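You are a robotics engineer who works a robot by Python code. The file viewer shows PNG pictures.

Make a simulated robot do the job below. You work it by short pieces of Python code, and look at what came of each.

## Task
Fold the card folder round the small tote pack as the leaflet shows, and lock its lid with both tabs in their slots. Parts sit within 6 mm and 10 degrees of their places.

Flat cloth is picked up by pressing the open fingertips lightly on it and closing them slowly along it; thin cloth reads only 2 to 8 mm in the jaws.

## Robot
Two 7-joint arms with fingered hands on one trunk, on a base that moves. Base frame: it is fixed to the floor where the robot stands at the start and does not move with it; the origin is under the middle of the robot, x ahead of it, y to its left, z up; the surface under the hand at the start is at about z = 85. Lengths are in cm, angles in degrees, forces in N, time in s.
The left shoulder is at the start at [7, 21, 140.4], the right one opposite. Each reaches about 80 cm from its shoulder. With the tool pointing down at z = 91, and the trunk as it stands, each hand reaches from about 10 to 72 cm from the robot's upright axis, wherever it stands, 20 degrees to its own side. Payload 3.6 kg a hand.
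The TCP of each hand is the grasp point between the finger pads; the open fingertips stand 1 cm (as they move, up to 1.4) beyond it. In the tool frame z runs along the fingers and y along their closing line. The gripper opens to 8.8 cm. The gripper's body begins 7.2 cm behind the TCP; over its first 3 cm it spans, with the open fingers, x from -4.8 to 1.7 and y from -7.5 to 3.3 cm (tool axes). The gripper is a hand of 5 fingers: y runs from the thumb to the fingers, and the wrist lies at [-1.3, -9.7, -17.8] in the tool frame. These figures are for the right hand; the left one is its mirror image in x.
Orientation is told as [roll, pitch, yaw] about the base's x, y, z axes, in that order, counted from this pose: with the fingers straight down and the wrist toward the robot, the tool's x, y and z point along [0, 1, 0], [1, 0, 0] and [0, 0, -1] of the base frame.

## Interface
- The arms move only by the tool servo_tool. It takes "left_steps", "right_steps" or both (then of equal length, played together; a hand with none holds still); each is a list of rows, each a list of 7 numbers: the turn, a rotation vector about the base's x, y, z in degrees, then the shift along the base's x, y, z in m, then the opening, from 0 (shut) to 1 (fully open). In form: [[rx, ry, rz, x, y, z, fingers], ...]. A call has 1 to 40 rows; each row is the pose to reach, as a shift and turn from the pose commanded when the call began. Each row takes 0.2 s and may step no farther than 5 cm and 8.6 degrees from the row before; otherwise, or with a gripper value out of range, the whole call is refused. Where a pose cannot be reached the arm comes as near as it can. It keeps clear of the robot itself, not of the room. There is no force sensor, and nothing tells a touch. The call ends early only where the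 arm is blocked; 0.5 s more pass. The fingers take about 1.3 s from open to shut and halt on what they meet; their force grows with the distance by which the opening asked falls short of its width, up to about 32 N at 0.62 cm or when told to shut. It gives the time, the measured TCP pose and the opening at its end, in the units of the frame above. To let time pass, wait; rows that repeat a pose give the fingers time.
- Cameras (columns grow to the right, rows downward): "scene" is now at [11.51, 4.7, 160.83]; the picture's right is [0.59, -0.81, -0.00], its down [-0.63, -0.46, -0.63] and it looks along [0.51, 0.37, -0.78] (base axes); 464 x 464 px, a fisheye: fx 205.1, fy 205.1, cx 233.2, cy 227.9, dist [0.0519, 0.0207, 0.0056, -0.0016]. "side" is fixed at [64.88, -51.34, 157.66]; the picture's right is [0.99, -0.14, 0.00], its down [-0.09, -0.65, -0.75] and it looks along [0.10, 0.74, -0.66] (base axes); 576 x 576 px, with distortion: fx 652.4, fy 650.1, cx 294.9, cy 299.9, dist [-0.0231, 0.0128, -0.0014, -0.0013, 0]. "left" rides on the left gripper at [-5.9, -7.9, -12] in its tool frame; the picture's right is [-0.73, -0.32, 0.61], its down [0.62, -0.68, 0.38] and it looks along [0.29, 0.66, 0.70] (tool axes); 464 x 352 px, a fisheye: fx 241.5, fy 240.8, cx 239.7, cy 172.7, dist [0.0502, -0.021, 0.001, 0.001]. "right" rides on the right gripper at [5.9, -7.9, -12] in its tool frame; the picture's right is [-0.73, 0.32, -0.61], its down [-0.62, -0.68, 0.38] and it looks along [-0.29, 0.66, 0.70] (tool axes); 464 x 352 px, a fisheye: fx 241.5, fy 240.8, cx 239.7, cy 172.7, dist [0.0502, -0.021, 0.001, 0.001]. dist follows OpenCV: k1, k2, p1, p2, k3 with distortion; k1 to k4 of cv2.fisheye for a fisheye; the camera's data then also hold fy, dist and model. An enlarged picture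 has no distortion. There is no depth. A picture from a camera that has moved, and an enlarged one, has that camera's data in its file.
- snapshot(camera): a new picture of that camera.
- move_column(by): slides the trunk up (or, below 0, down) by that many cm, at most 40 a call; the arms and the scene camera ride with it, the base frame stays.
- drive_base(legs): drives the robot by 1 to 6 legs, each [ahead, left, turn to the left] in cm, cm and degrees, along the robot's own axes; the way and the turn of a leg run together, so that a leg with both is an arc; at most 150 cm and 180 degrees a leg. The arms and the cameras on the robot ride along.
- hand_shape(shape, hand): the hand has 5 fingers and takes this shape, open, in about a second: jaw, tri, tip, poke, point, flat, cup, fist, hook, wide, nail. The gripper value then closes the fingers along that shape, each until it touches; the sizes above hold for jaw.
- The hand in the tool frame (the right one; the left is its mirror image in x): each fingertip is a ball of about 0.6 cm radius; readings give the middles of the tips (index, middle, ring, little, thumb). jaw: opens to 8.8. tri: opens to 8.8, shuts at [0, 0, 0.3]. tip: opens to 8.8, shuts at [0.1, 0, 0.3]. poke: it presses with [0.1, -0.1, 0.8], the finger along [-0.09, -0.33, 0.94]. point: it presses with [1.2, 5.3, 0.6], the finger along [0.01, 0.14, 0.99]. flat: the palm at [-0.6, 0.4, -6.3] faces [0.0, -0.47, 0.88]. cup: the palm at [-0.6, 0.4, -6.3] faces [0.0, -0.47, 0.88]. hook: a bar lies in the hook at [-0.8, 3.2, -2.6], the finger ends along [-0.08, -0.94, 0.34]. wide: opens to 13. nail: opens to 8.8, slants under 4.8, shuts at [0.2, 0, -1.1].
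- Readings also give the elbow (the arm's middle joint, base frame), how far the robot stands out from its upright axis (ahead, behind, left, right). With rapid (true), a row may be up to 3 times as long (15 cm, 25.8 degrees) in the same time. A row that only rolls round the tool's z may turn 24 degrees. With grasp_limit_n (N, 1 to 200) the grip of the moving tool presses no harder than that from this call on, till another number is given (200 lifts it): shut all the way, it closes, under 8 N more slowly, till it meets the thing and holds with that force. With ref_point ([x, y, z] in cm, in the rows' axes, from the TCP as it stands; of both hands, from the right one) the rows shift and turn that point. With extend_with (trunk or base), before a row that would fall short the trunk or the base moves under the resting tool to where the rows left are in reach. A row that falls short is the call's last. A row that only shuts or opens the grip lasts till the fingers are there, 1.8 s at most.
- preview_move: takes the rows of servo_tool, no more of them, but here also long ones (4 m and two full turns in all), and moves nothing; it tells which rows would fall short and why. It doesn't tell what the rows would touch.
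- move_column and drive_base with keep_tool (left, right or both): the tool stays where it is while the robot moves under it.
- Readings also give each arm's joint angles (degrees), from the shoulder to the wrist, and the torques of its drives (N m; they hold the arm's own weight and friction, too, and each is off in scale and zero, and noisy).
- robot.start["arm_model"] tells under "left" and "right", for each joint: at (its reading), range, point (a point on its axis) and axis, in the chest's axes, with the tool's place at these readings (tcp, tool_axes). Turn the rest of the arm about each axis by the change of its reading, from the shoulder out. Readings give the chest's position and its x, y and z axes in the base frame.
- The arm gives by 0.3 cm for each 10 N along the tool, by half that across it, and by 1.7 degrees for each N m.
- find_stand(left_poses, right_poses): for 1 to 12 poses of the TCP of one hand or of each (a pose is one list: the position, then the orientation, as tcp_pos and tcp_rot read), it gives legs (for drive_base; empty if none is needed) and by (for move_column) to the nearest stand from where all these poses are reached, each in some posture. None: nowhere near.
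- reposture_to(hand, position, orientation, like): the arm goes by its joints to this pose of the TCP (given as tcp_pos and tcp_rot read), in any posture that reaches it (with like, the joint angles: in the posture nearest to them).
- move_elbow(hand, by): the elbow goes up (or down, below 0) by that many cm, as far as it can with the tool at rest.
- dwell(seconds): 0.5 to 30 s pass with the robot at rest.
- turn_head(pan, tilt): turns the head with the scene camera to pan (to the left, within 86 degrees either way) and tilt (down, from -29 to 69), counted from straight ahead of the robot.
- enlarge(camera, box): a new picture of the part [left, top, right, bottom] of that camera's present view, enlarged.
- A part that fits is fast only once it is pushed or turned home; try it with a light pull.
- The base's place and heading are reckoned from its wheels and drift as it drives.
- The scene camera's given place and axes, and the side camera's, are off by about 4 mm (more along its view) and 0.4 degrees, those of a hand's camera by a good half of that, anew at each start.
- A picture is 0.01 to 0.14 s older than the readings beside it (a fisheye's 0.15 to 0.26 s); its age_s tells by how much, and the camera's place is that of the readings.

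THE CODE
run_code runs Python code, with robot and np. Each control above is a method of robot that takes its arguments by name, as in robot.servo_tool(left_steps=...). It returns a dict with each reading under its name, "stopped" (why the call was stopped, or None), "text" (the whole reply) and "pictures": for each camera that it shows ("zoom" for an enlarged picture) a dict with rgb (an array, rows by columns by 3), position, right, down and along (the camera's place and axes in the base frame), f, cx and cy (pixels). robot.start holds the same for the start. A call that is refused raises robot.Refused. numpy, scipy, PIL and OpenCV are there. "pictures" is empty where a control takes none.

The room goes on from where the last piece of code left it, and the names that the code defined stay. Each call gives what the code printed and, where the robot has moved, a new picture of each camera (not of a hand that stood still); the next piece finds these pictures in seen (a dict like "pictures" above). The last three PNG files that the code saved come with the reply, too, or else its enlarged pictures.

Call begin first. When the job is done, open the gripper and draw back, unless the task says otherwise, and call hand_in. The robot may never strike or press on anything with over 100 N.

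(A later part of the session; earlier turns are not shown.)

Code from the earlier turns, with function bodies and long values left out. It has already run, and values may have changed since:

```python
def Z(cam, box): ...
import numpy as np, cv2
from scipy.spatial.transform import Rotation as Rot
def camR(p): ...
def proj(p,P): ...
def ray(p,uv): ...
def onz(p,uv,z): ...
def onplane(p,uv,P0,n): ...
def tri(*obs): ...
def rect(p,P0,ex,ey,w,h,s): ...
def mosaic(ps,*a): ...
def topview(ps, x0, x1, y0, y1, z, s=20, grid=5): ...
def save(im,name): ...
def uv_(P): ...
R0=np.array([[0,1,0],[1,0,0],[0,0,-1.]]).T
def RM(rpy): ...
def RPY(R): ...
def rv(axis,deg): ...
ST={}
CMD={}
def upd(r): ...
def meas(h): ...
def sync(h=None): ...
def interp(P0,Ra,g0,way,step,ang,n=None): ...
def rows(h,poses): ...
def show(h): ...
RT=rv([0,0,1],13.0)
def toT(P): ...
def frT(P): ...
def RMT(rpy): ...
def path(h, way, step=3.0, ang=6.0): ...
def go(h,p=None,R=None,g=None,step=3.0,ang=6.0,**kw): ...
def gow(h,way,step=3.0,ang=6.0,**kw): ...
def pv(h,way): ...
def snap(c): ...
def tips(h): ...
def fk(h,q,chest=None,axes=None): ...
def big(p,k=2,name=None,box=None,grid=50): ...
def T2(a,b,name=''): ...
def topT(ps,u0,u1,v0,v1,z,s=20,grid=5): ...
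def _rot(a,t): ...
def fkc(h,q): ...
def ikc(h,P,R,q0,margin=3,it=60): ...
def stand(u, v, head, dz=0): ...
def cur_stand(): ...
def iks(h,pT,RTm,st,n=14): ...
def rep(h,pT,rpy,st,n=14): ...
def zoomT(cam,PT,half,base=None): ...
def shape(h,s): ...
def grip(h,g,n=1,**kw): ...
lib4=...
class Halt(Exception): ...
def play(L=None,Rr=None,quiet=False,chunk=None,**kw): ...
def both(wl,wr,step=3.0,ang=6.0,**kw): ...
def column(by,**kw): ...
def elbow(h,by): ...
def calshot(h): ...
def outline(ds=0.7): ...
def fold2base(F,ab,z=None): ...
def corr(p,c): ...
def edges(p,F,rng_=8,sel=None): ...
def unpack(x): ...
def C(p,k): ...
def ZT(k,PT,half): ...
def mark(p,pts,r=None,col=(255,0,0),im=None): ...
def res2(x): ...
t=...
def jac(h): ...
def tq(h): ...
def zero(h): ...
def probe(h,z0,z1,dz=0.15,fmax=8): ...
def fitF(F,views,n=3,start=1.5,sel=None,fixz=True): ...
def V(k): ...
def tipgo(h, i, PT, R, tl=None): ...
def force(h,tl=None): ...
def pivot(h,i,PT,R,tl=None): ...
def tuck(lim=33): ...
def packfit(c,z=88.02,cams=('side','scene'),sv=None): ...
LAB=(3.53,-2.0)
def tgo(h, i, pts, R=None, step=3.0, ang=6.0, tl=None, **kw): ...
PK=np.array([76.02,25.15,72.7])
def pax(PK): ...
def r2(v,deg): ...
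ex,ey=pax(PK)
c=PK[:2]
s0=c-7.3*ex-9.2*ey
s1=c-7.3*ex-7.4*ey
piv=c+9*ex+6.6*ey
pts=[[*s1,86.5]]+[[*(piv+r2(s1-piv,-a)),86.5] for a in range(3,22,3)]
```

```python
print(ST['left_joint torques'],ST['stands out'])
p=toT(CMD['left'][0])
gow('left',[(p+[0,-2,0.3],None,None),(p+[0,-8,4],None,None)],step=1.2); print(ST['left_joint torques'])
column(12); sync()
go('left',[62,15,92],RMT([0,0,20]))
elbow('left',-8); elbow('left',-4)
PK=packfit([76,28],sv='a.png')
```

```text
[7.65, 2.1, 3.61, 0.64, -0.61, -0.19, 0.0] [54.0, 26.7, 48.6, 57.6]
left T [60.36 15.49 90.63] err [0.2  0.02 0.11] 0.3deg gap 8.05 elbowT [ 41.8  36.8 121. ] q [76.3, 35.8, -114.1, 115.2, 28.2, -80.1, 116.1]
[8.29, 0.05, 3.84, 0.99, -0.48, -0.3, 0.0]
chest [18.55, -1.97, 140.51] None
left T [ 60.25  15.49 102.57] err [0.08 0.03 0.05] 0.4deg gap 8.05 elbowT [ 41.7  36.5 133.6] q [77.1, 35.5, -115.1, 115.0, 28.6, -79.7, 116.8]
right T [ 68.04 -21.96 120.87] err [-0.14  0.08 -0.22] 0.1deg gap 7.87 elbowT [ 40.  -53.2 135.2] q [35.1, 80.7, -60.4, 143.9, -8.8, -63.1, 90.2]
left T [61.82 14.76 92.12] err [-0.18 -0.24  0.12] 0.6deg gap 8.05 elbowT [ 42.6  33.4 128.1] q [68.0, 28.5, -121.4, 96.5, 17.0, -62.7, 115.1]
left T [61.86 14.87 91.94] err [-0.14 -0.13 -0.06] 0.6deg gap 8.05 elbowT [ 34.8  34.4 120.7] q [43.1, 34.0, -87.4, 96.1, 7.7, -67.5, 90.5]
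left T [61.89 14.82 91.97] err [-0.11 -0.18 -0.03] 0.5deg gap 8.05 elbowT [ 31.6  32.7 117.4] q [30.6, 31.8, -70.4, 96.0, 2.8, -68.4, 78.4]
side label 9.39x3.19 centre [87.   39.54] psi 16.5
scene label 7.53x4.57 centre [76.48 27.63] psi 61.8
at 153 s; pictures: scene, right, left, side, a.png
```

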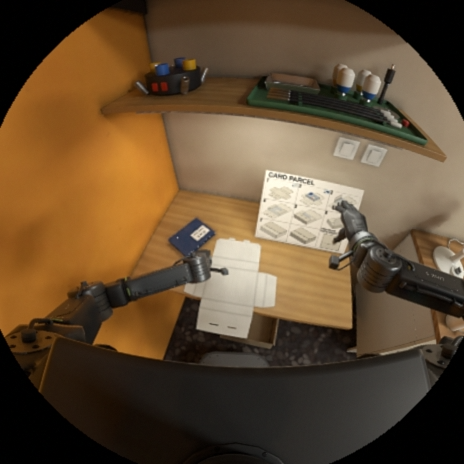

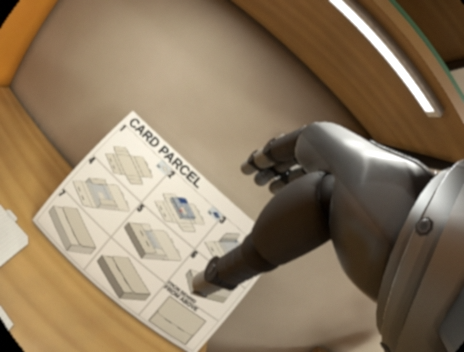

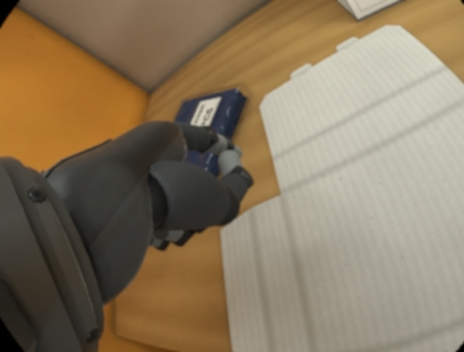

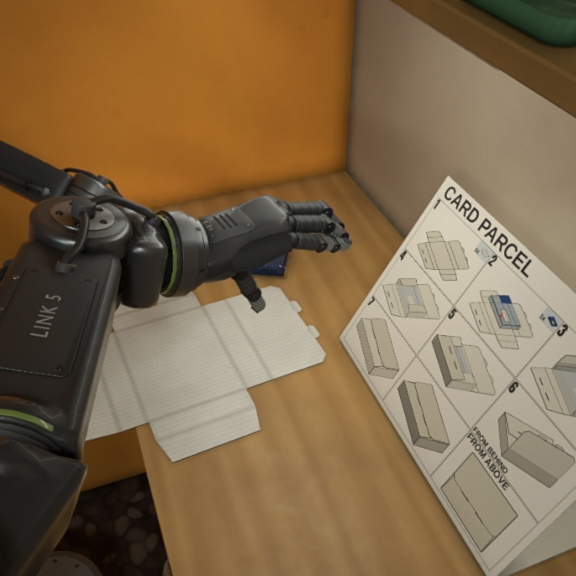

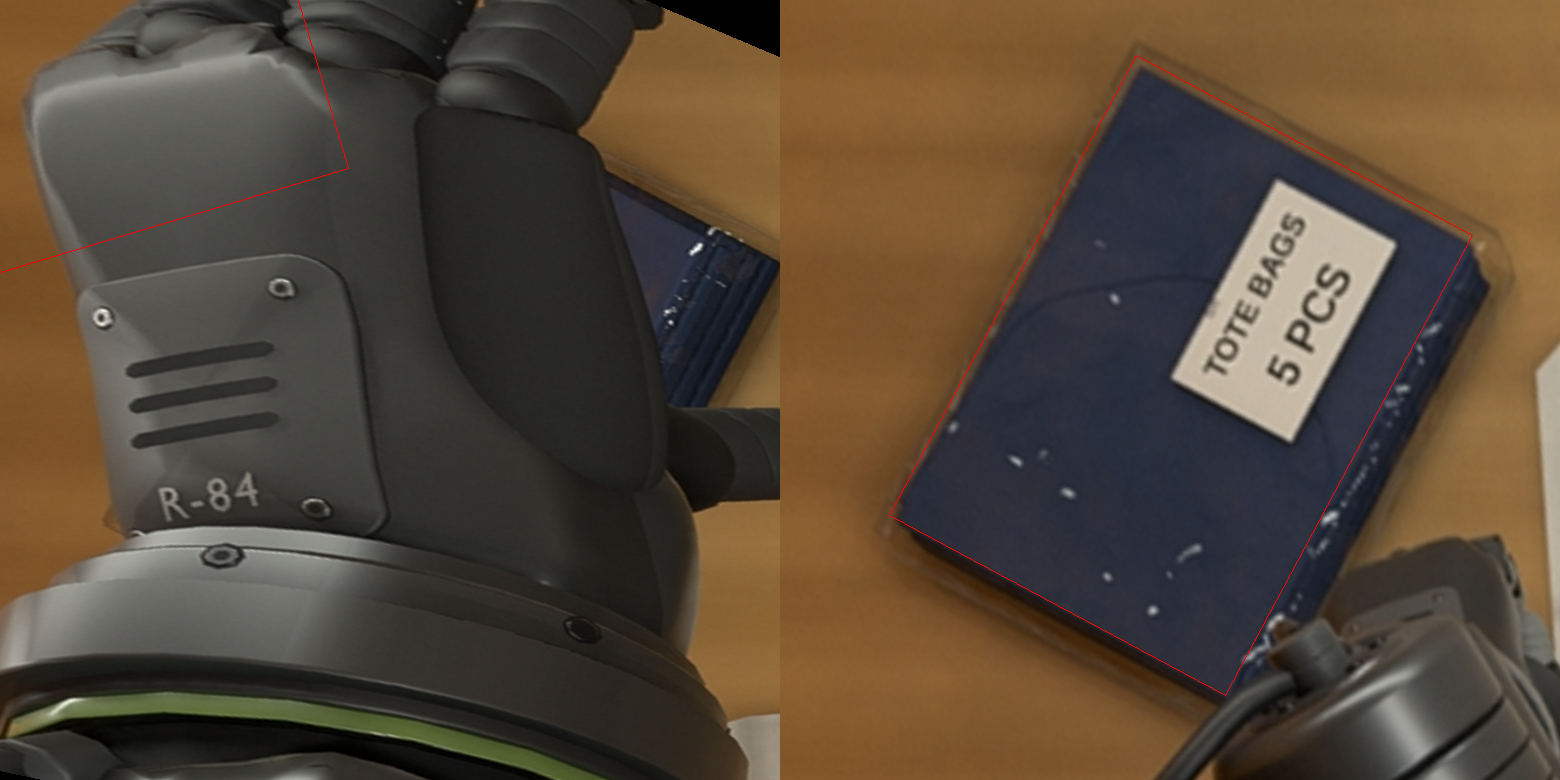

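```python
go('right',[52,-24,98],RMT([0,-25,10]))
elbow('left',-4)
def strokeA(PK,deg,R,a0=-7.0):
    ex,ey=pax(PK); c=PK[:2]
    s0=c+a0*ex-9.0*ey; s1=c+a0*ex-7.0*ey; piv=c+9*ex+6.6*ey
    tgo('left',0,[[*s0,91]],R,quiet=True); tuck(); tgo('left',0,[[*s0,86.5]],step=1.2,quiet=True)
    pts=[[*s1,86.5]]+[[*(piv+r2(s1-piv,-a)),86.5] for a in np.linspace(0,deg,7)[1:]]
    tgo('left',0,pts,step=0.9)
PK=np.array([76.48,27.63,61.8])
strokeA(PK,24,RMT([0,0,20]))
PK=packfit([76,30],cams=('side',),sv='a.png'); t=tips('left')[0]; ex,ey=pax(PK); print((t[:2]-PK[:2])@ex,(t[:2]-PK[:2])@ey)
```

```text
MSG ['right hand out of reach, approached as far as the arm can: row 1 (row 1: joint 4 at its end (1 is at the shoulder); short by 1.0 cm and 0.0 degrees)']
right T [ 67.13 -22.32 119.29] err [15.13  1.68 21.29] 9.7deg gap 7.87 elbowT [ 39.5 -53.3 135. ] q [32.6, 81.0, -61.7, 144.0, -12.5, -63.2, 92.3]
Traceback (most recent call last):
  File "code39", line 2, in <module>
    go('right',[52,-24,98],RMT([0,-25,10]))
    ~~^^^^^^^^^^^^^^^^^^^^^^^^^^^^^^^^^^^^^
Halt: None
at 154 s; pictures: scene, right, side
```

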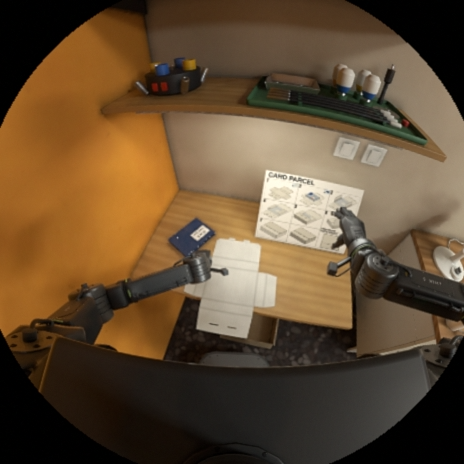

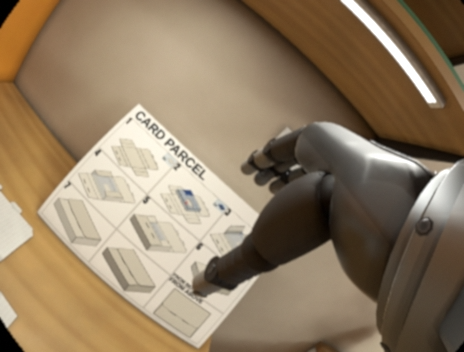

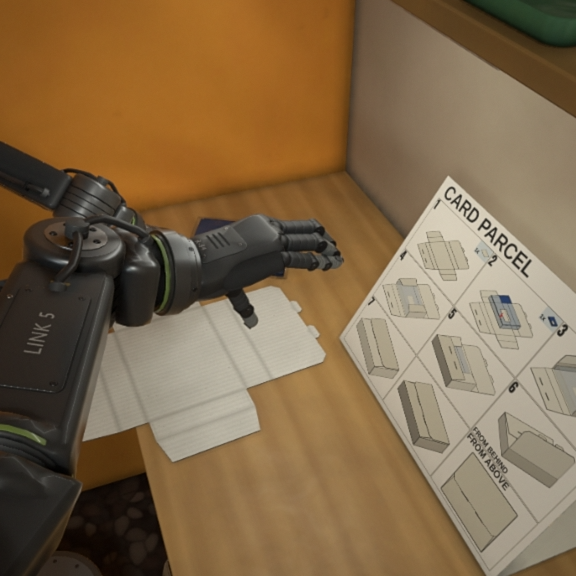

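```python
gow('right',[([67,-22,99],None,None),([55,-24,97],RMT([0,-25,10]),None)])
elbow('right',-8)
elbow('left',-4)
def strokeA(PK,deg,R,a0=-7.0):
    ex,ey=pax(PK); c=PK[:2]
    s0=c+a0*ex-9.0*ey; s1=c+a0*ex-7.0*ey; piv=c+9*ex+6.6*ey
    tgo('left',0,[[*s0,91]],R,quiet=True); tuck(); tgo('left',0,[[*s0,86.5]],step=1.2,quiet=True)
    pts=[[*s1,86.5]]+[[*(piv+r2(s1-piv,-a)),86.5] for a in np.linspace(0,deg,7)[1:]]
    tgo('left',0,pts,step=0.9)
PK=np.array([76.48,27.63,61.8])
strokeA(PK,24,RMT([0,0,20]))
PK=packfit([76,30],cams=('side',),sv='a.png'); t=tips('left')[0]; ex,ey=pax(PK); print((t[:2]-PK[:2])@ex,(t[:2]-PK[:2])@ey)
```

```text
right T [ 54.84 -23.84  97.09] err [-0.16  0.16  0.09] 0.5deg gap 7.87 elbowT [ 36.2 -51.5 126.2] q [6.3, 67.8, -77.7, 124.8, -50.0, -65.0, 112.4]
right T [ 54.76 -23.82  97.09] err [-0.24  0.18  0.09] 0.6deg gap 7.87 elbowT [ 15.8 -42.8 118.8] q [-42.8, 30.0, -8.3, 124.7, -37.5, -27.5, 62.5]
left T [61.89 14.83 91.98] err [-0.11 -0.17 -0.02] 0.5deg gap 8.05 elbowT [ 27.7  28.5 113.5] q [17.0, 24.9, -50.4, 95.8, -3.8, -68.1, 62.6]
left T [61.71 32.81 86.55] err [ 0.03 -0.    0.07] 0.5deg gap 8.05 elbowT [ 26.1  35.  116.8] q [17.5, 38.4, -44.8, 77.2, 11.6, -40.3, 52.4]
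side label 7.53x4.54 centre [78.69 31.43] psi 41.5
-9.272433822514369 -7.400916684923759
at 166 s; pictures: scene, right, left, side, a.png
```

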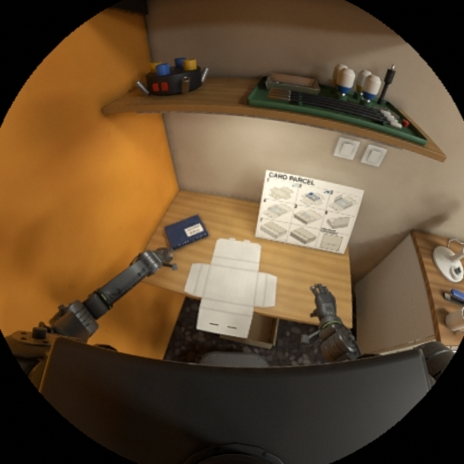

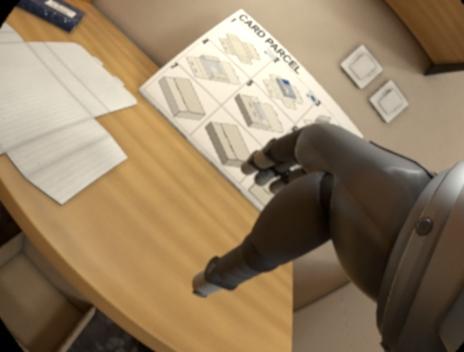

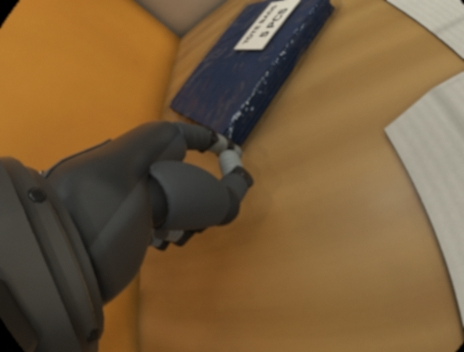

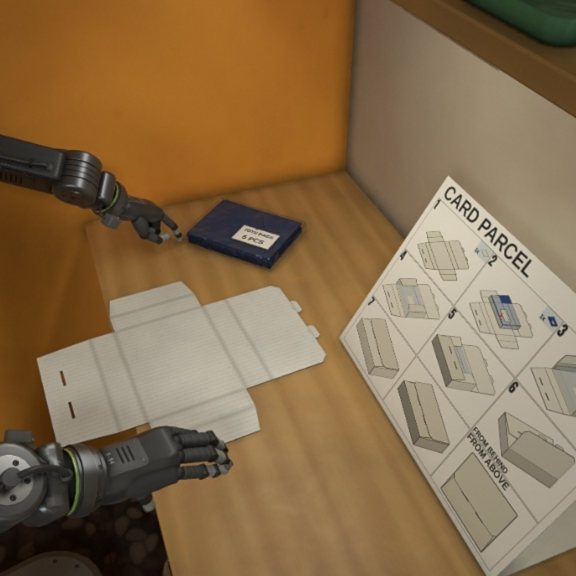

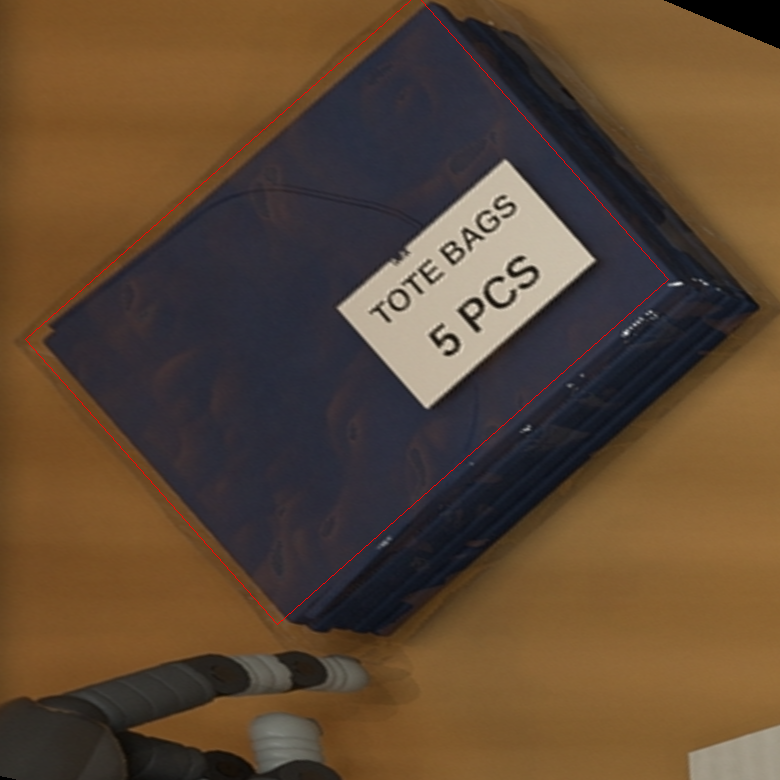

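```python
t=tips('left')[0]
tgo('left',0,[t+[-1.5,-1.5,0.5],t+[-1.5,-3,6.5]],step=1.5,quiet=True)
go('right',[55,-24,103],quiet=True)
column(-6,keep_tool='left'); sync()
ex,ey=pax(PK); c=PK[:2]
s0=c+11.2*ex-3.9*ey; s1=c+9.9*ex-4.3*ey; piv=c-9*ex+6.6*ey
tgo('left',0,[[*s0,92.5]],RMT([0,8,0])); tuck(); tgo('left',0,[[*s0,86.8]],step=1.2)
pts=[[*s1,86.8]]+[[*(piv+r2(s1-piv,-a)+np.array([0,0.07*a])),86.8] for a in np.linspace(0,22,7)[1:]]
tgo('left',0,pts,step=0.9)
t=tips('left')[0]
tgo('left',0,[t+[0.7,-1.2,0.2],t+[0.7,-1.2,6]],step=1.5,quiet=True)
tgo('left',0,[[60,22,96]],RMT([0,-15,0]))
PK=packfit([75,32],sv='a.png'); ex,ey=pax(PK); print((t[:2]-PK[:2])@ex,(t[:2]-PK[:2])@ey)
```

```text
chest [18.47, -1.9, 134.66] None
left T [60.19 29.57 93.35] err [-0.02 -0.21  0.26] 0.6deg gap 8.05 elbowT [ 23.8  39.3 114.8] q [17.5, 49.3, -41.9, 107.4, 17.2, -62.8, 56.4]
right T [ 55.04 -23.59  97.  ] err [ 0.04  0.41 -6.  ] 0.4deg gap 7.87 elbowT [ 16.8 -45.8 114.7] q [-44.8, 36.2, -6.5, 136.2, -29.2, -36.9, 58.5]
left T [78.14 21.71 93.27] err [0.11 0.1  0.06] 0.1deg gap 8.05 elbowT [ 42.3  27.7 116.8] q [50.2, 16.9, -50.4, 53.4, 38.0, -56.9, 15.7]
left T [77.9  21.77 87.5 ] err [-0.12  0.16 -0.01] 0.1deg gap 8.05 elbowT [ 43.1  24.6 116.7] q [49.5, 11.0, -50.2, 37.9, 38.6, -46.1, 9.8]
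left T [68.58 23.66 87.54] err [ 0.04 -0.13  0.03] 0.0deg gap 8.05 elbowT [ 33.9  32.9 113. ] q [34.3, 30.8, -50.9, 76.2, 33.5, -54.8, 25.0]
left T [57.77 22.88 94.62] err [ 0.01 -0.12  0.13] 0.3deg gap 8.05 elbowT [ 20.3  39.7 114.8] q [9.0, 52.1, -42.4, 118.3, 9.0, -49.7, 49.9]
Traceback (most recent call last):
  File "code41", line 13, in <module>
    tgo('left',0,[[60,22,96]],RMT([0,-15,0]))
    ~~~^^^^^^^^^^^^^^^^^^^^^^^^^^^^^^^^^^^^^^
  File "code36", line 8, in tgo
    return gow(h,way,step,ang,**kw)
Halt: elbow
at 183 s; pictures: scene, left, side
```

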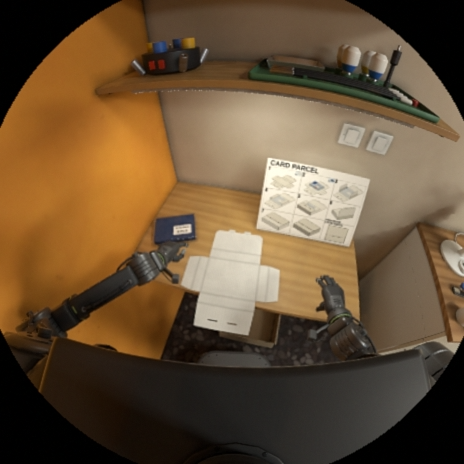

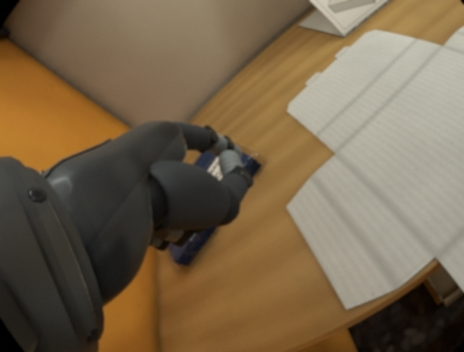

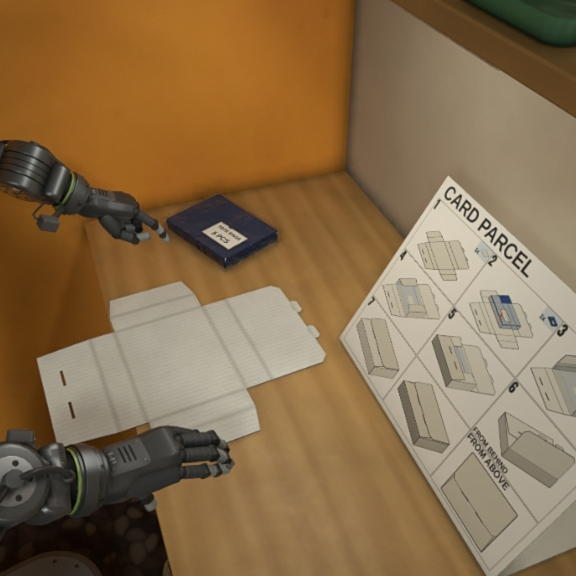

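```python
src=lib4.replace("        m=min(n-i,chunk or 40)\n","        m=min(n-i,chunk or 40)\n        if L and AUTO: tuck(33.5)\n").replace("ELB=38.5","ELB=39.0; AUTO=True")
src+='''
def tuck(lim=33):
    for k in range(4):
        e=toT(ST['left_elbow'])[1]
        if e<=lim: break
        upd(robot.move_elbow(hand='left',by=-2.5))
        if toT(ST['left_elbow'])[1]>e-0.2: break
'''
open('lib4.py','w').write(src); exec(src)
tuck(28); show('left')
PK=packfit([75,32],sv='a.png')
F1=fitF([59.5,5.8,5,85.2,1],[V('side'),V('right'),V('left'),V('scene')],start=2)
```

```text
left T [57.77 22.83 94.66] err [ 0.01 -0.17  0.17] 0.5deg gap 8.05 elbowT [ 16.4  26.2 105.6] q [-8.7, 21.7, -8.6, 118.4, 15.6, -57.8, 6.9]
side label 7.53x4.52 centre [74.91 34.03] psi 23.1
scene label 7.54x4.55 centre [74.84 34.05] psi 23.1
folder [59.41  5.48  3.96] res 0.079 505
at 186 s; pictures: scene, side, a.png
```

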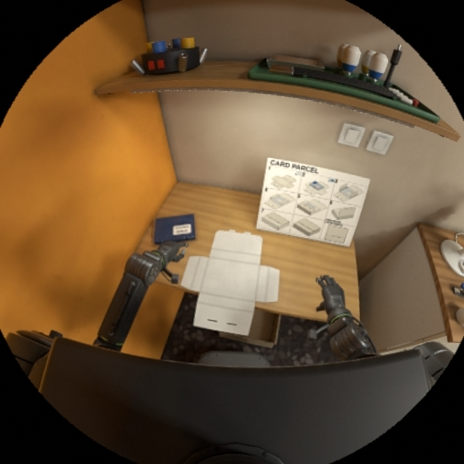

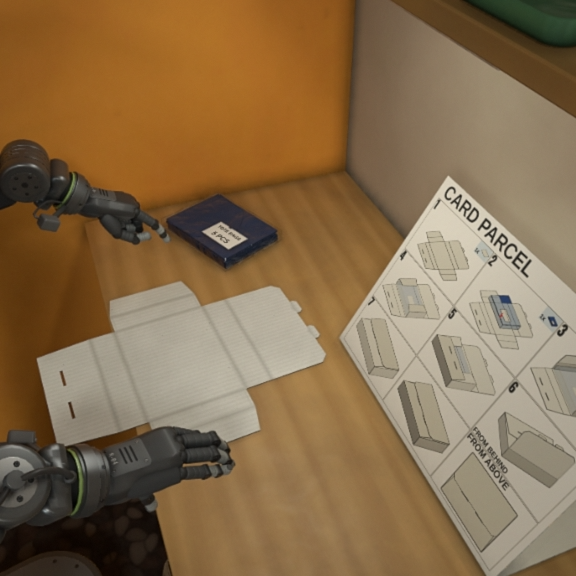

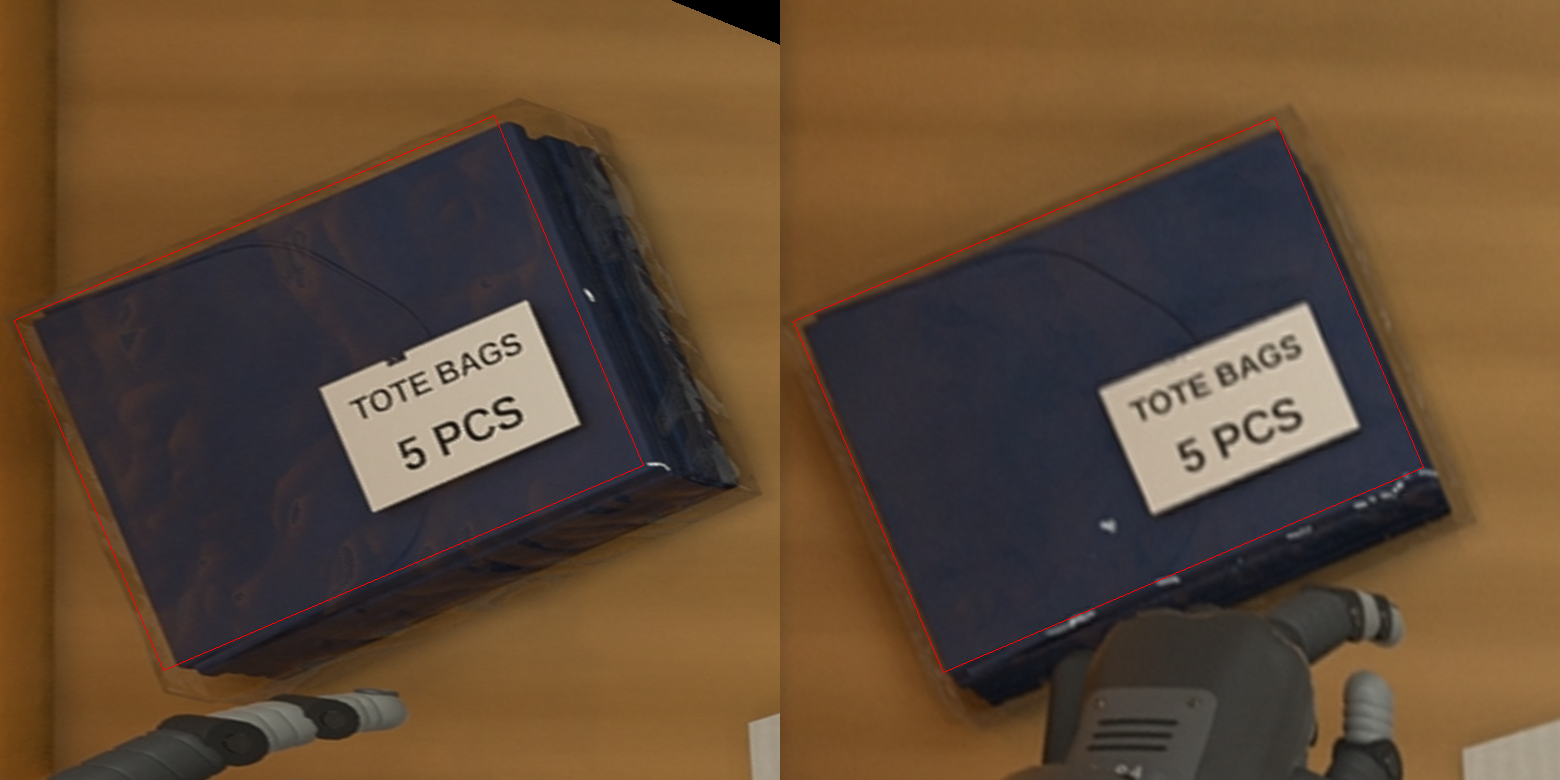

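```python
shape('left','flat'); tlf=np.array(ST['left_fingertips'][1]); print(tlf)
R=RMT([0,-12,25])
tgo('left',1,[[75.5,34.2,93],[75.5,34.2,89.5]],R,tl=tlf)
tgo('left',1,[[75.5,34.2,87.35]],R,tl=tlf,step=0.6); print(tips('left').round(2))
tgo('left',1,[[73.0,29.4,87.35]],R,tl=tlf,step=0.7); print(tips('left').round(2))
tgo('left',1,[[73.0,29.4,90]],R,tl=tlf,step=0.8,quiet=True)
tgo('left',1,[[66,26,99]],R,tl=tlf)
PK=packfit([73,29.5])
c,A=cur_stand()
ex,ey=pax(PK)
for dz in (-10,-15,-20):
    st=(np.r_[c[:2],140.4+dz],A); print(dz)
    rep('left',[*(PK[:2]-11.5*ex),86.5],[0,0,PK[2]+3],st,8); rep('right',[*(PK[:2]+11.5*ex),86.5],[0,0,PK[2]-3],st,8);rep('right',[*(PK[:2]+9.9*ex),86.5],[0,0,PK[2]-3],st,8)
```

```text
[ 0.94  8.56 -1.32]
left T [68.53 29.88 86.6 ] err [-0.03 -0.05  0.17] 0.6deg gap 8.06 elbowT [ 27.1  23.9 105.3] q [11.0, 13.0, -12.4, 80.5, -9.3, -45.1, 33.3]
left T [68.65 29.84 84.49] err [ 0.09 -0.08  0.21] 0.4deg gap 0.01 elbowT [ 27.3  23.3 105.3] q [11.4, 11.7, -12.1, 75.5, -11.9, -40.3, 34.8]
[[75.87 32.12 88.25]
 [75.98 34.19 88.27]
 [74.47 35.53 88.28]
 [71.79 36.41 88.68]
 [73.49 28.36 89.45]]
left T [66.14 25.23 84.43] err [0.08 0.1  0.15] 0.5deg gap 8.04 elbowT [ 24.8  23.3 104.9] q [6.4, 13.2, -19.7, 83.8, -18.5, -45.5, 46.0]
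[[73.34 27.51 88.21]
 [73.36 29.7  88.13]
 [71.81 30.87 88.26]
 [69.25 31.8  88.64]
 [70.97 23.75 89.4 ]]
left T [58.94 21.74 95.89] err [-0.12  0.01 -0.04] 0.3deg gap 0.01 elbowT [ 18.8  24.  105. ] q [-4.6, 17.3, -19.6, 119.7, -15.1, -70.3, 40.3]
side label 7.53x4.53 centre [72.64 30.02] psi 22.3
scene label 6.38x4.55 centre [72.84 29.53] psi 22.1
-10
left [68.3 40.7 86.5] [ 0.  0. 25.] 8 elbow [ 43.  14. 110.] [ 35.  41. 120.] q [ 45. -17.  67.  72. 157.  54. 135.] [  64.   49. -100.   71.   40.  -35.   70.]
right [77.  19.4 86.5] [ 0.  0. 19.] NO 2.2
right [76.4 20.9 86.5] [ 0.  0. 19.] NO 2.8
-15
left [68.3 40.7 86.5] [ 0.  0. 25.] 5 elbow [ 40.  15. 103.] [ 30.  34. 103.] q [ 37. -13.  47.  80. -17. -66. -31.] [ 25.  33. -16.  80.  22. -63.  24.]
right [77.  19.4 86.5] [ 0.  0. 19.] NO 0.7
right [76.4 20.9 86.5] [ 0.  0. 19.] NO 1.3
-20
left [68.3 40.7 86.5] [ 0.  0. 25.] 6 elbow [ 43.  13. 101.] [ 31.  43. 110.] q [ 45. -18.  54.  86. -24. -71. -37.] [ 53.  56. -66.  86.  42. -55.  52.]
right [77.  19.4 86.5] [ 0.  0. 19.] 8 elbow [ 53.  -9. 112.] [ 50.  -8. 108.] q [  74.  -16. -100.   33. -126.   51. -121.] [ 60. -20. -52.  33.  11. -59.  43.]
right [76.4 20.9 86.5] [ 0.  0. 19.] NO 0.2
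at 196 s; pictures: scene, left, side, 286_zoom.png, 288_zoom.png
```

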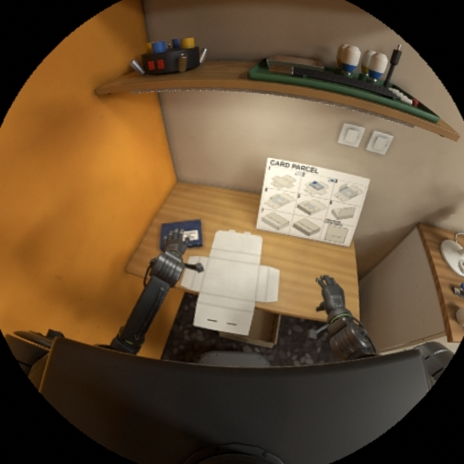

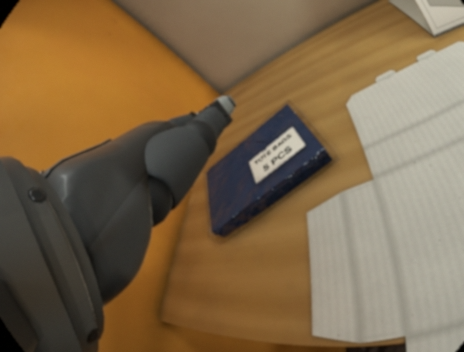

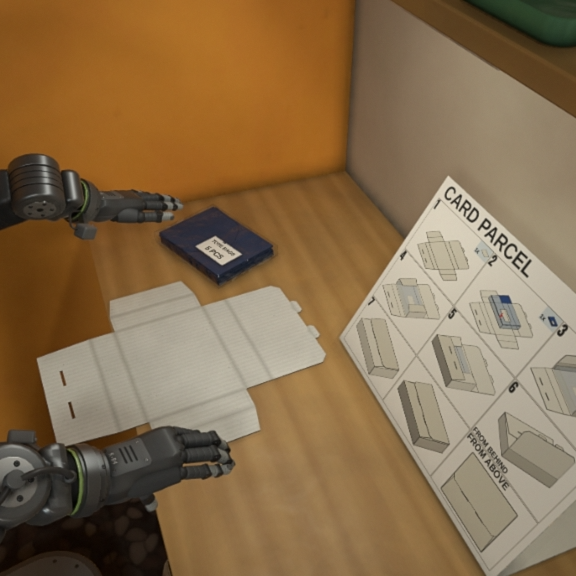

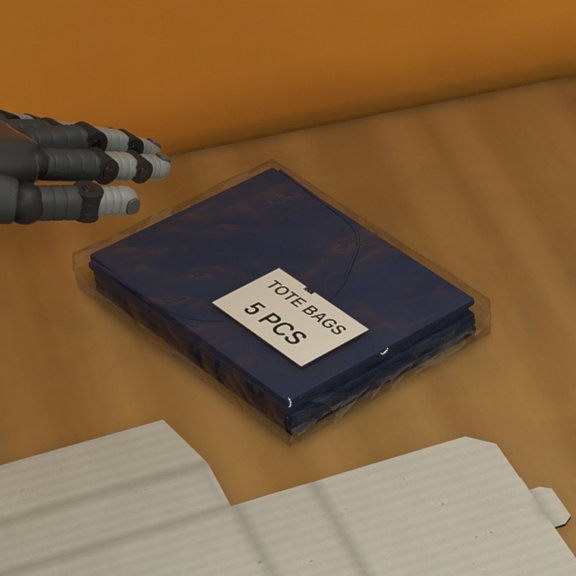

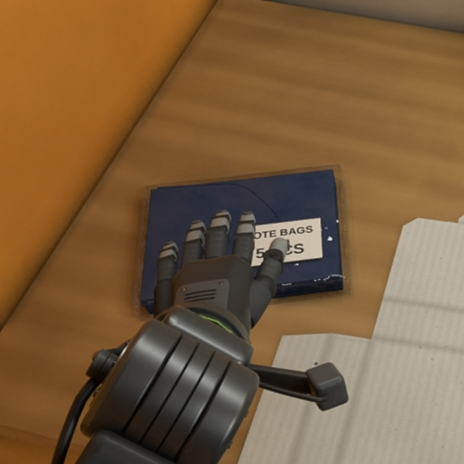

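```python
PK=np.array([72.64,30.02,22.3])
shape('left','tip'); shape('right','tip')
grip('left',0.92); grip('right',0.92)
print(ST['left_fingertips'],ST['right_fingertips'])
def clampR(h,psi,roll):
    t=np.array(ST[h+'_fingertips']); d=t[0]-t[4]; d/=np.linalg.norm(d)
    # turn the hand so that the line thumb->index runs along the pack's short side
    y=R0@d; Rc=Rot.align_vectors([[1,0,0]],[y])[0].as_matrix()
    return RT@rv([0,0,1],psi)@rv([1,0,0],roll)@Rc@R0,(t[0]+t[4])/2
ROLL={'left':-6,'right':22}
CL={h:clampR(h,0,ROLL[h]) for h in ROLL}
def clamp(h,PK,d,z):
    ex,ey=pax(PK); R=rv([0,0,1],PK[2])@CL[h][0]; s=-1 if h=='left' else 1
    return (np.r_[PK[:2]+s*d*ex,z]-toT(R@CL[h][1]),R,None)
for dz in (-5,-10,-14):
    st=(np.r_[c[:2],140.4+dz],A); print(dz)
    for pk,d,z in ((PK,9.7,86.5),(PK,11.3,92),(np.array([59.4,5.5,4]),9.7,90)):
        for h in ROLL:
            p,R,_=clamp(h,pk,d,z); rep(h,p,RT.T@R,st,6)
```

```text
[[0.0, 4.62, 0.33], [0.66, -0.3, -3.91], [2.13, -0.65, -4.59], [3.1, -0.65, -5.2], [-0.01, -4.66, 0.21]] [[-0.01, 4.5, 0.33], [-0.77, -0.28, -3.94], [-2.16, -0.57, -4.55], [-2.95, -0.77, -5.2], [-0.02, -4.65, 0.3]]
-5
left [69.  39.  86.8] [-6. -1. 22.] 6 elbow [ 48.  19. 123.] [ 35.  39. 121.] q [ 70. -10. 123.  60. -34. -38. -86.] [ 53.  44. -89.  60.  42. -24.  62.]
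right [76.4 21.  86.8] [22. -0. 22.] NO 3.9
left [68.4 40.5 92.3] [-6. -1. 22.] 6 elbow [ 49.  18. 127.] [ 30.  39. 118.] q [ 78. -12. 123.  72. -38. -44. -86.] [ 34.  46. -47.  72.  40. -42.  37.]
right [77.  19.5 92.3] [22. -0. 22.] NO 0.7
left [58.7 15.2 90.3] [-6. -1.  4.] 5 elbow [ 22.   6. 106.] [ 32.  39. 119.] q [ -6. -20.   8. 108.   1. -65. -22.] [ 46.  46. -91. 108.  11. -52.  83.]
right [60.2 -4.3 90.3] [22. -0.  4.] 5 elbow [ 40. -39. 110.] [ 22. -16. 107.] q [ 15.  36. -59. 110.  -0. -56.  84.] [-15. -20.   0. 110.   1. -57.   3.]
-10
left [69.  39.  86.8] [-6. -1. 22.] 5 elbow [ 31.  29. 105.] [ 33.  41. 118.] q [ 22.  20.  -1.  72.  21. -56.   7.] [ 52.  50. -80.  72.  43. -33.  57.]
right [76.4 21.  86.8] [22. -0. 22.] NO 2.2
left [68.4 40.5 92.3] [-6. -1. 22.] 6 elbow [ 29.  37. 110.] [ 32.  43. 123.] q [ 26.  39. -21.  80.  34. -57.  25.] [ 68.  57. -97.  80.  49. -33.  61.]
right [77.  19.5 92.3] [22. -0. 22.] 6 elbow [ 53. -13. 116.] [ 49. -10. 113.] q [ 61.  -8. -75.  35.  50. -35.  44.] [ 48. -20. -19.  35.  11. -44.  20.]
left [58.7 15.2 90.3] [-6. -1.  4.] 6 elbow [ 22.   6. 101.] [ 27.  37. 109.] q [ -5. -19.   5. 116.  -1. -74. -19.] [ 23.  43. -56. 116.  16. -64.  57.]
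right [60.2 -4.3 90.3] [22. -0.  4.] 6 elbow [ 47. -41. 111.] [ 22. -16. 102.] q [ 36.  44. -79. 119.   5. -63. 100.] [-14. -20.  -3. 119.  -2. -66.   6.]
-14
left [69.  39.  86.8] [-6. -1. 22.] 6 elbow [ 42.  14. 105.] [ 33.  42. 117.] q [ 41. -16.  56.  78. -14. -66. -40.] [  64.   54.  -92.   78. -134.   34. -118.]
right [76.4 21.  86.8] [22. -0. 22.] 6 elbow [ 51.  -9. 113.] [ 50.  -9. 112.] q [ 58. -17. -61.  22.  44. -32.  34.] [ 54. -20. -35.  22.  24. -35.  26.]
left [68.4 40.5 92.3] [-6. -1. 22.] 6 elbow [ 42.  16. 105.] [ 29.  40. 110.] q [ 41. -12.  48.  85. -11. -77. -34.] [ 33.  49. -34.  85.  41. -57.  34.]
right [77.  19.5 92.3] [22. -0. 22.] 6 elbow [ 53. -14. 112.] [ 48. -10. 109.] q [ 58.  -6. -63.  45.  40. -45.  45.] [ 46. -20. -18.  45.   8. -53.  21.]
left [58.7 15.2 90.3] [-6. -1.  4.] 5 elbow [23. 28. 98.] [ 31.  40. 112.] q [  5.  23. -24. 121.  13. -78.  28.] [  45.   51.  -76.  121. -158.   64. -108.]
right [60.2 -4.3 90.3] [22. -0.  4.] 6 elbow [ 44. -41. 105.] [ 23. -16.  98.] q [ 25.  42. -61. 125.   9. -70.  87.] [-12. -20.  -5. 125.  -4. -74.   8.]
at 199 s; pictures: scene, left, side
```

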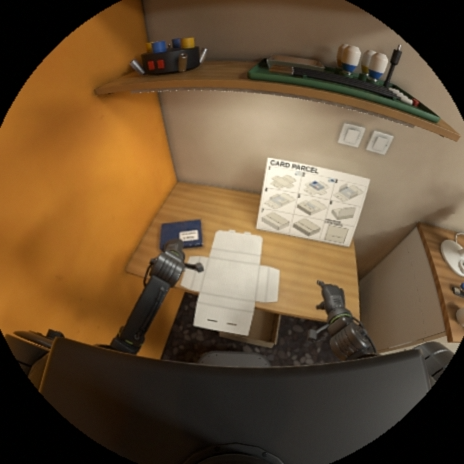

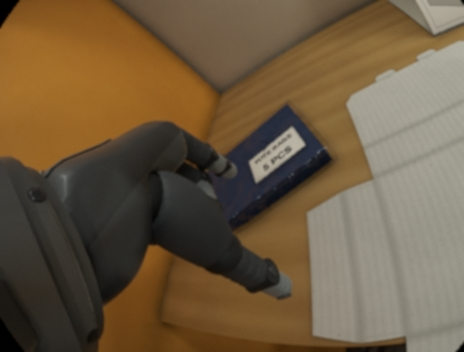

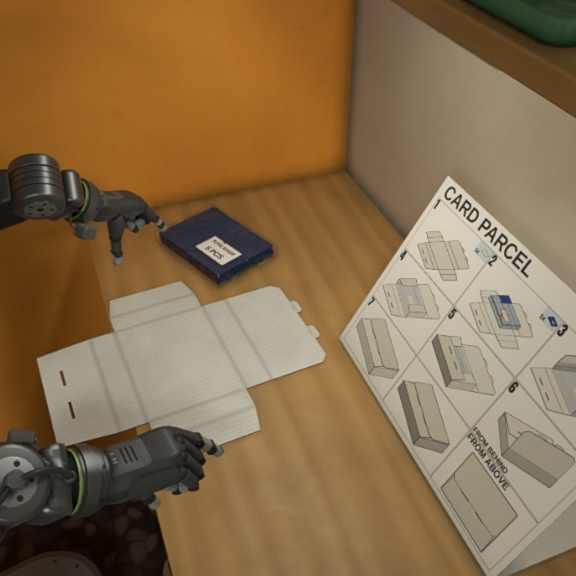

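```python
ROLL={'left':-4,'right':26}
CL={h:clampR(h,0,ROLL[h]) for h in ROLL}
pl=clamp('left',PK,11.2,95); pr=clamp('right',PK,11.2,95)
both([([66,33,96],RMT([0,-5,20]),None)],[([68,-2,97],RMT([15,-5,22]),None)])
column(-(ST['chest position'][2]-123.4),keep_tool='both'); sync()
both([pl],[pr])
both([clamp('left',PK,11.2,89.5)],[clamp('right',PK,11.2,89.5)],step=1.5)
print(tips('left').round(1),tips('right').round(1))
z=ZT('scene',[72,29,88],55); save(z['rgb'],'a.png')
```

```text
left T [65.84 33.09 95.89] err [-0.16  0.09 -0.11] 0.4deg gap 7.97 elbowT [ 25.7  30.7 107.8] q [12.4, 26.9, -12.2, 99.0, 12.6, -66.2, 25.1]
right T [68.14 -2.08 96.99] err [ 0.14 -0.08 -0.01] 0.3deg gap 7.75 elbowT [ 40.9 -33.4 107.2] q [16.3, 23.1, -34.7, 107.2, 19.2, -62.7, 35.2]
chest [18.59, -1.77, 123.34] None
left T [65.8  33.09 95.97] err [-0.2   0.09 -0.03] 0.1deg gap 7.97 elbowT [ 28.2  37.  102.5] q [23.8, 39.5, -18.9, 110.3, 24.0, -81.1, 34.7]
right T [68.2  -2.16 97.08] err [ 0.2  -0.16  0.08] 0.3deg gap 7.75 elbowT [ 45.5 -33.1  98.9] q [26.7, 24.3, -32.7, 118.6, 26.1, -81.0, 39.6]
left T [67.98 39.35 95.3 ] err [-0.09 -0.15 -0.06] 0.4deg gap 7.97 elbowT [ 29.1  40.4 106.6] q [32.7, 47.9, -25.6, 95.2, 38.2, -71.2, 33.8]
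Traceback (most recent call last):
  File "code45", line 7, in <module>
    both([pl],[pr])
    ~~~~^^^^^^^^^^^
Halt: elbow
at 207 s; pictures: scene, right, left, side
```

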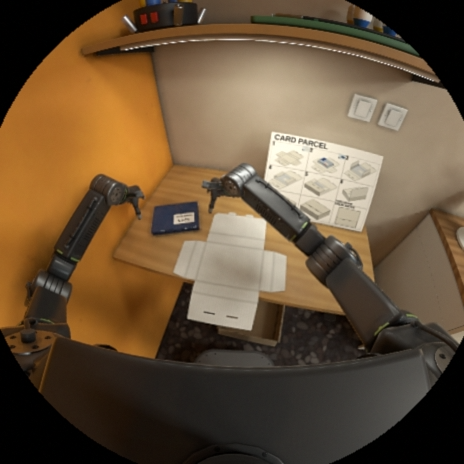

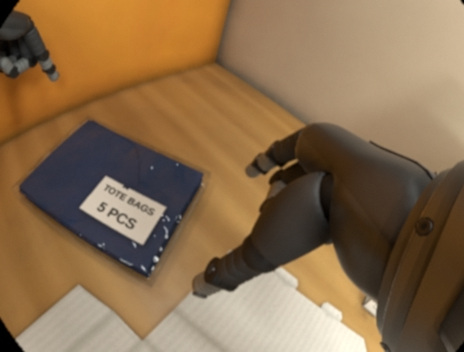

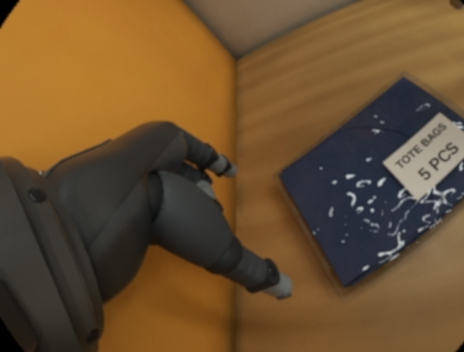

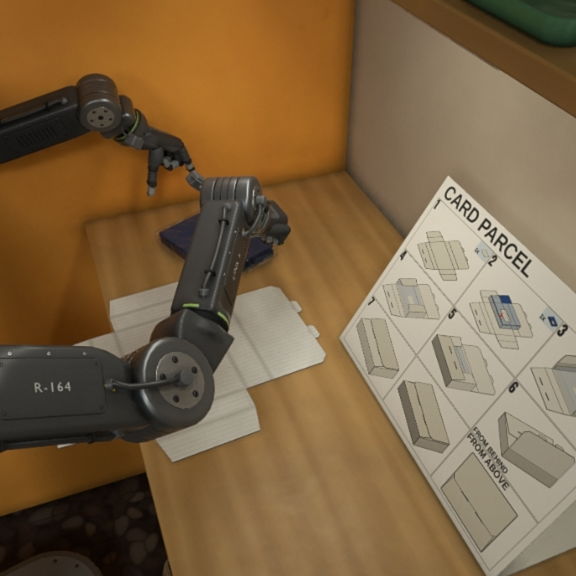

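```python
print(ST['left_joint torques'],ST['stands out'])
elbow('left',-2); print(ST['left_joint torques'])
p=toT(CMD['left'][0])
for z in (93,91,89.5):
    go('left',[p[0],p[1],z]); elbow('left',-1.5)
both([clamp('left',PK,11.2,89.5)],[clamp('right',PK,11.2,89.5)],step=1.5)
print(tips('left').round(1),tips('right').round(1))
z=ZT('scene',[72,29,88],55); save(z['rgb'],'a.png')
```

```text
[7.66, 6.15, 3.86, 2.31, -0.27, 0.77, -0.02] [67.0, 26.7, 50.7, 27.9]
left T [68.04 39.41 95.16] err [-0.03 -0.08 -0.2 ] 0.4deg gap 7.97 elbowT [ 29.5  39.2 105.5] q [30.7, 44.7, -20.6, 95.3, 36.0, -73.5, 30.6]
[7.54, 6.32, 3.72, 2.82, -0.31, 0.59, 0.0]
left T [67.89 39.53 92.86] err [-0.18  0.04 -0.14] 0.4deg gap 7.97 elbowT [ 29.9  35.  101.3] q [25.4, 33.6, -8.4, 93.4, 27.6, -76.1, 20.4]
left T [67.9  39.53 92.86] err [-0.17  0.03 -0.14] 0.4deg gap 7.97 elbowT [ 30.5  32.9 100. ] q [24.8, 28.9, -3.3, 93.4, 24.2, -78.3, 15.7]
left T [68.09 39.53 90.88] err [ 0.01  0.03 -0.12] 0.3deg gap 7.97 elbowT [ 30.   33.6 100.2] q [23.6, 30.4, -6.1, 91.5, 25.0, -74.0, 17.6]
left T [68.11 39.47 90.9 ] err [ 0.04 -0.03 -0.1 ] 0.4deg gap 7.97 elbowT [30.7 31.7 99.2] q [23.3, 26.2, -1.4, 91.5, 22.1, -75.8, 13.3]
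left T [68.13 39.51 89.27] err [ 0.06  0.01 -0.23] 0.3deg gap 7.97 elbowT [30.  31.7 99. ] q [22.3, 25.7, -1.7, 89.9, 21.5, -73.3, 12.9]
left T [68.15 39.51 89.29] err [ 0.07  0.02 -0.21] 0.4deg gap 7.97 elbowT [31.5 28.1 97.6] q [22.8, 17.1, 7.3, 89.8, 15.4, -76.2, 4.1]
left T [68.46 40.38 89.8 ] err [ 0.06 -0.04  0.03] 0.4deg gap 7.97 elbowT [32.4 28.7 98.2] q [24.5, 17.9, 7.7, 88.0, 16.5, -77.0, 3.3]
right T [77.11 19.41 89.63] err [ 0.11 -0.16 -0.16] 0.1deg gap 7.75 elbowT [ 53.5 -16.  108. ] q [57.4, -2.4, -62.7, 50.9, 42.6, -44.3, 46.2]
[[72.7 42.1 89.5]
 [67.8 41.1 93.6]
 [66.9 42.4 94.2]
 [66.5 43.3 94.8]
 [64.2 38.6 89.6]] [[81.3 21.2 89.4]
 [77.8 17.1 92.8]
 [78.1 15.5 92.8]
 [78.4 14.5 93. ]
 [72.7 17.7 89.4]]
at 217 s; pictures: scene, right, left, side, a.png
```

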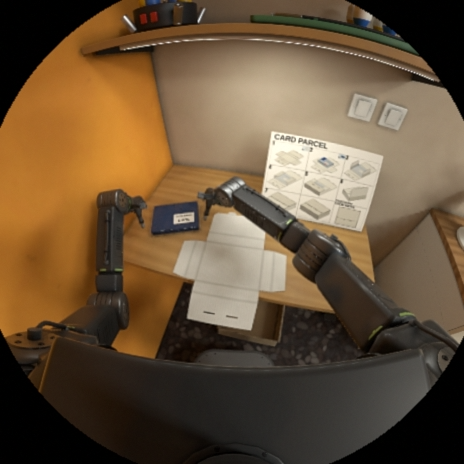

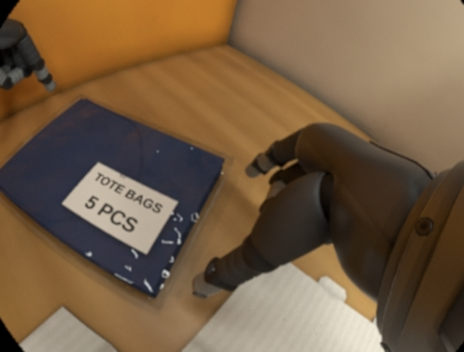

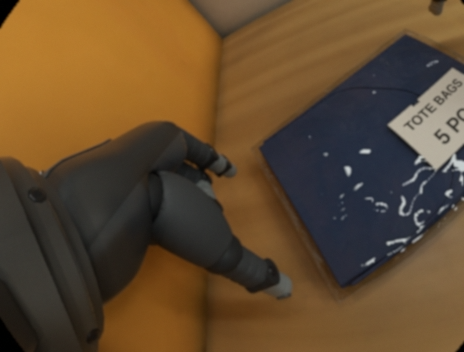

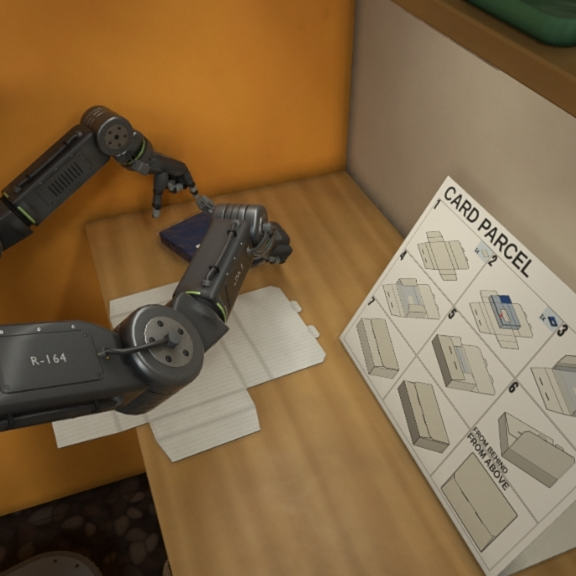

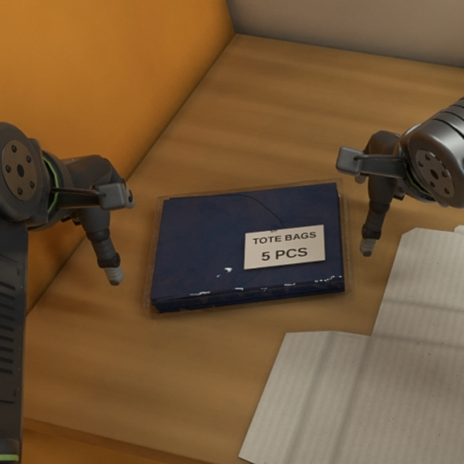

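```python
both([clamp('left',PK,11.2,86.55)],[clamp('right',PK,11.2,86.55)],step=1)
both([clamp('left',PK,10.6,86.55)],[clamp('right',PK,10.6,86.55)],step=0.5,quiet=True); zero('left'); zero('right')
ex,ey=pax(PK)
def cstate(PK):
    ex,ey=pax(PK); o=''
    for h in('left','right'):
        t=tips(h); f=force(h); o+=' %s idx %.2f th %.2f F %.1f Fz %.1f tool x %.2f %.2f |'%(h,(t[0,:2]-PK[:2])@ex,(t[4,:2]-PK[:2])@ex,f[:2]@ex,f[2],ST[h+'_fingertips'][0][0],ST[h+'_fingertips'][4][0])
    print(o); return min(force('left')[:2]@ex,-force('right')[:2]@ex)
for d in np.arange(10.3,9.0,-0.15):
    both([clamp('left',PK,d,86.55)],[clamp('right',PK,d,86.55)],quiet=True); print('%.2f'%d,end=''); f=cstate(PK)
    if f>8: break
D=d
```

```text
left T [68.33 40.31 86.81] err [-0.07 -0.1  -0.01] 0.4deg gap 7.97 elbowT [31.9 28.3 97.5] q [22.7, 17.2, 7.6, 84.6, 16.3, -71.8, 2.4]
right T [77.16 19.41 86.69] err [ 0.16 -0.16 -0.15] 0.3deg gap 7.75 elbowT [ 53.4 -15.2 108. ] q [58.0, -3.8, -68.4, 44.1, 47.3, -37.5, 45.0]
10.30 left idx -10.21 th -10.24 F 0.2 Fz -1.1 tool x 0.00 -0.01 | right idx 10.34 th 10.32 F -0.1 Fz -0.4 tool x -0.06 0.02 |
10.15 left idx -10.17 th -10.19 F 0.6 Fz -0.3 tool x 0.00 -0.01 | right idx 10.25 th 10.20 F 0.7 Fz -0.3 tool x -0.06 0.02 |
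10.00 left idx -10.15 th -10.17 F 1.2 Fz -0.0 tool x 0.00 -0.01 | right idx 10.07 th 10.04 F -0.9 Fz -0.9 tool x -0.06 0.02 |
9.85 left idx -9.96 th -9.93 F 2.9 Fz -0.1 tool x 0.04 -0.01 | right idx 10.02 th 10.11 F -3.1 Fz -3.3 tool x -0.06 -0.12 |
9.70 left idx -9.96 th -9.85 F 4.7 Fz 0.2 tool x 0.13 0.01 | right idx 10.21 th 10.11 F -4.6 Fz -2.0 tool x -0.12 -0.04 |
9.55 left idx -9.96 th -9.96 F 9.3 Fz -0.4 tool x 0.18 0.16 | right idx 10.14 th 10.09 F -9.0 Fz -2.0 tool x -0.11 -0.04 |
at 224 s; pictures: scene, right, left, side
```

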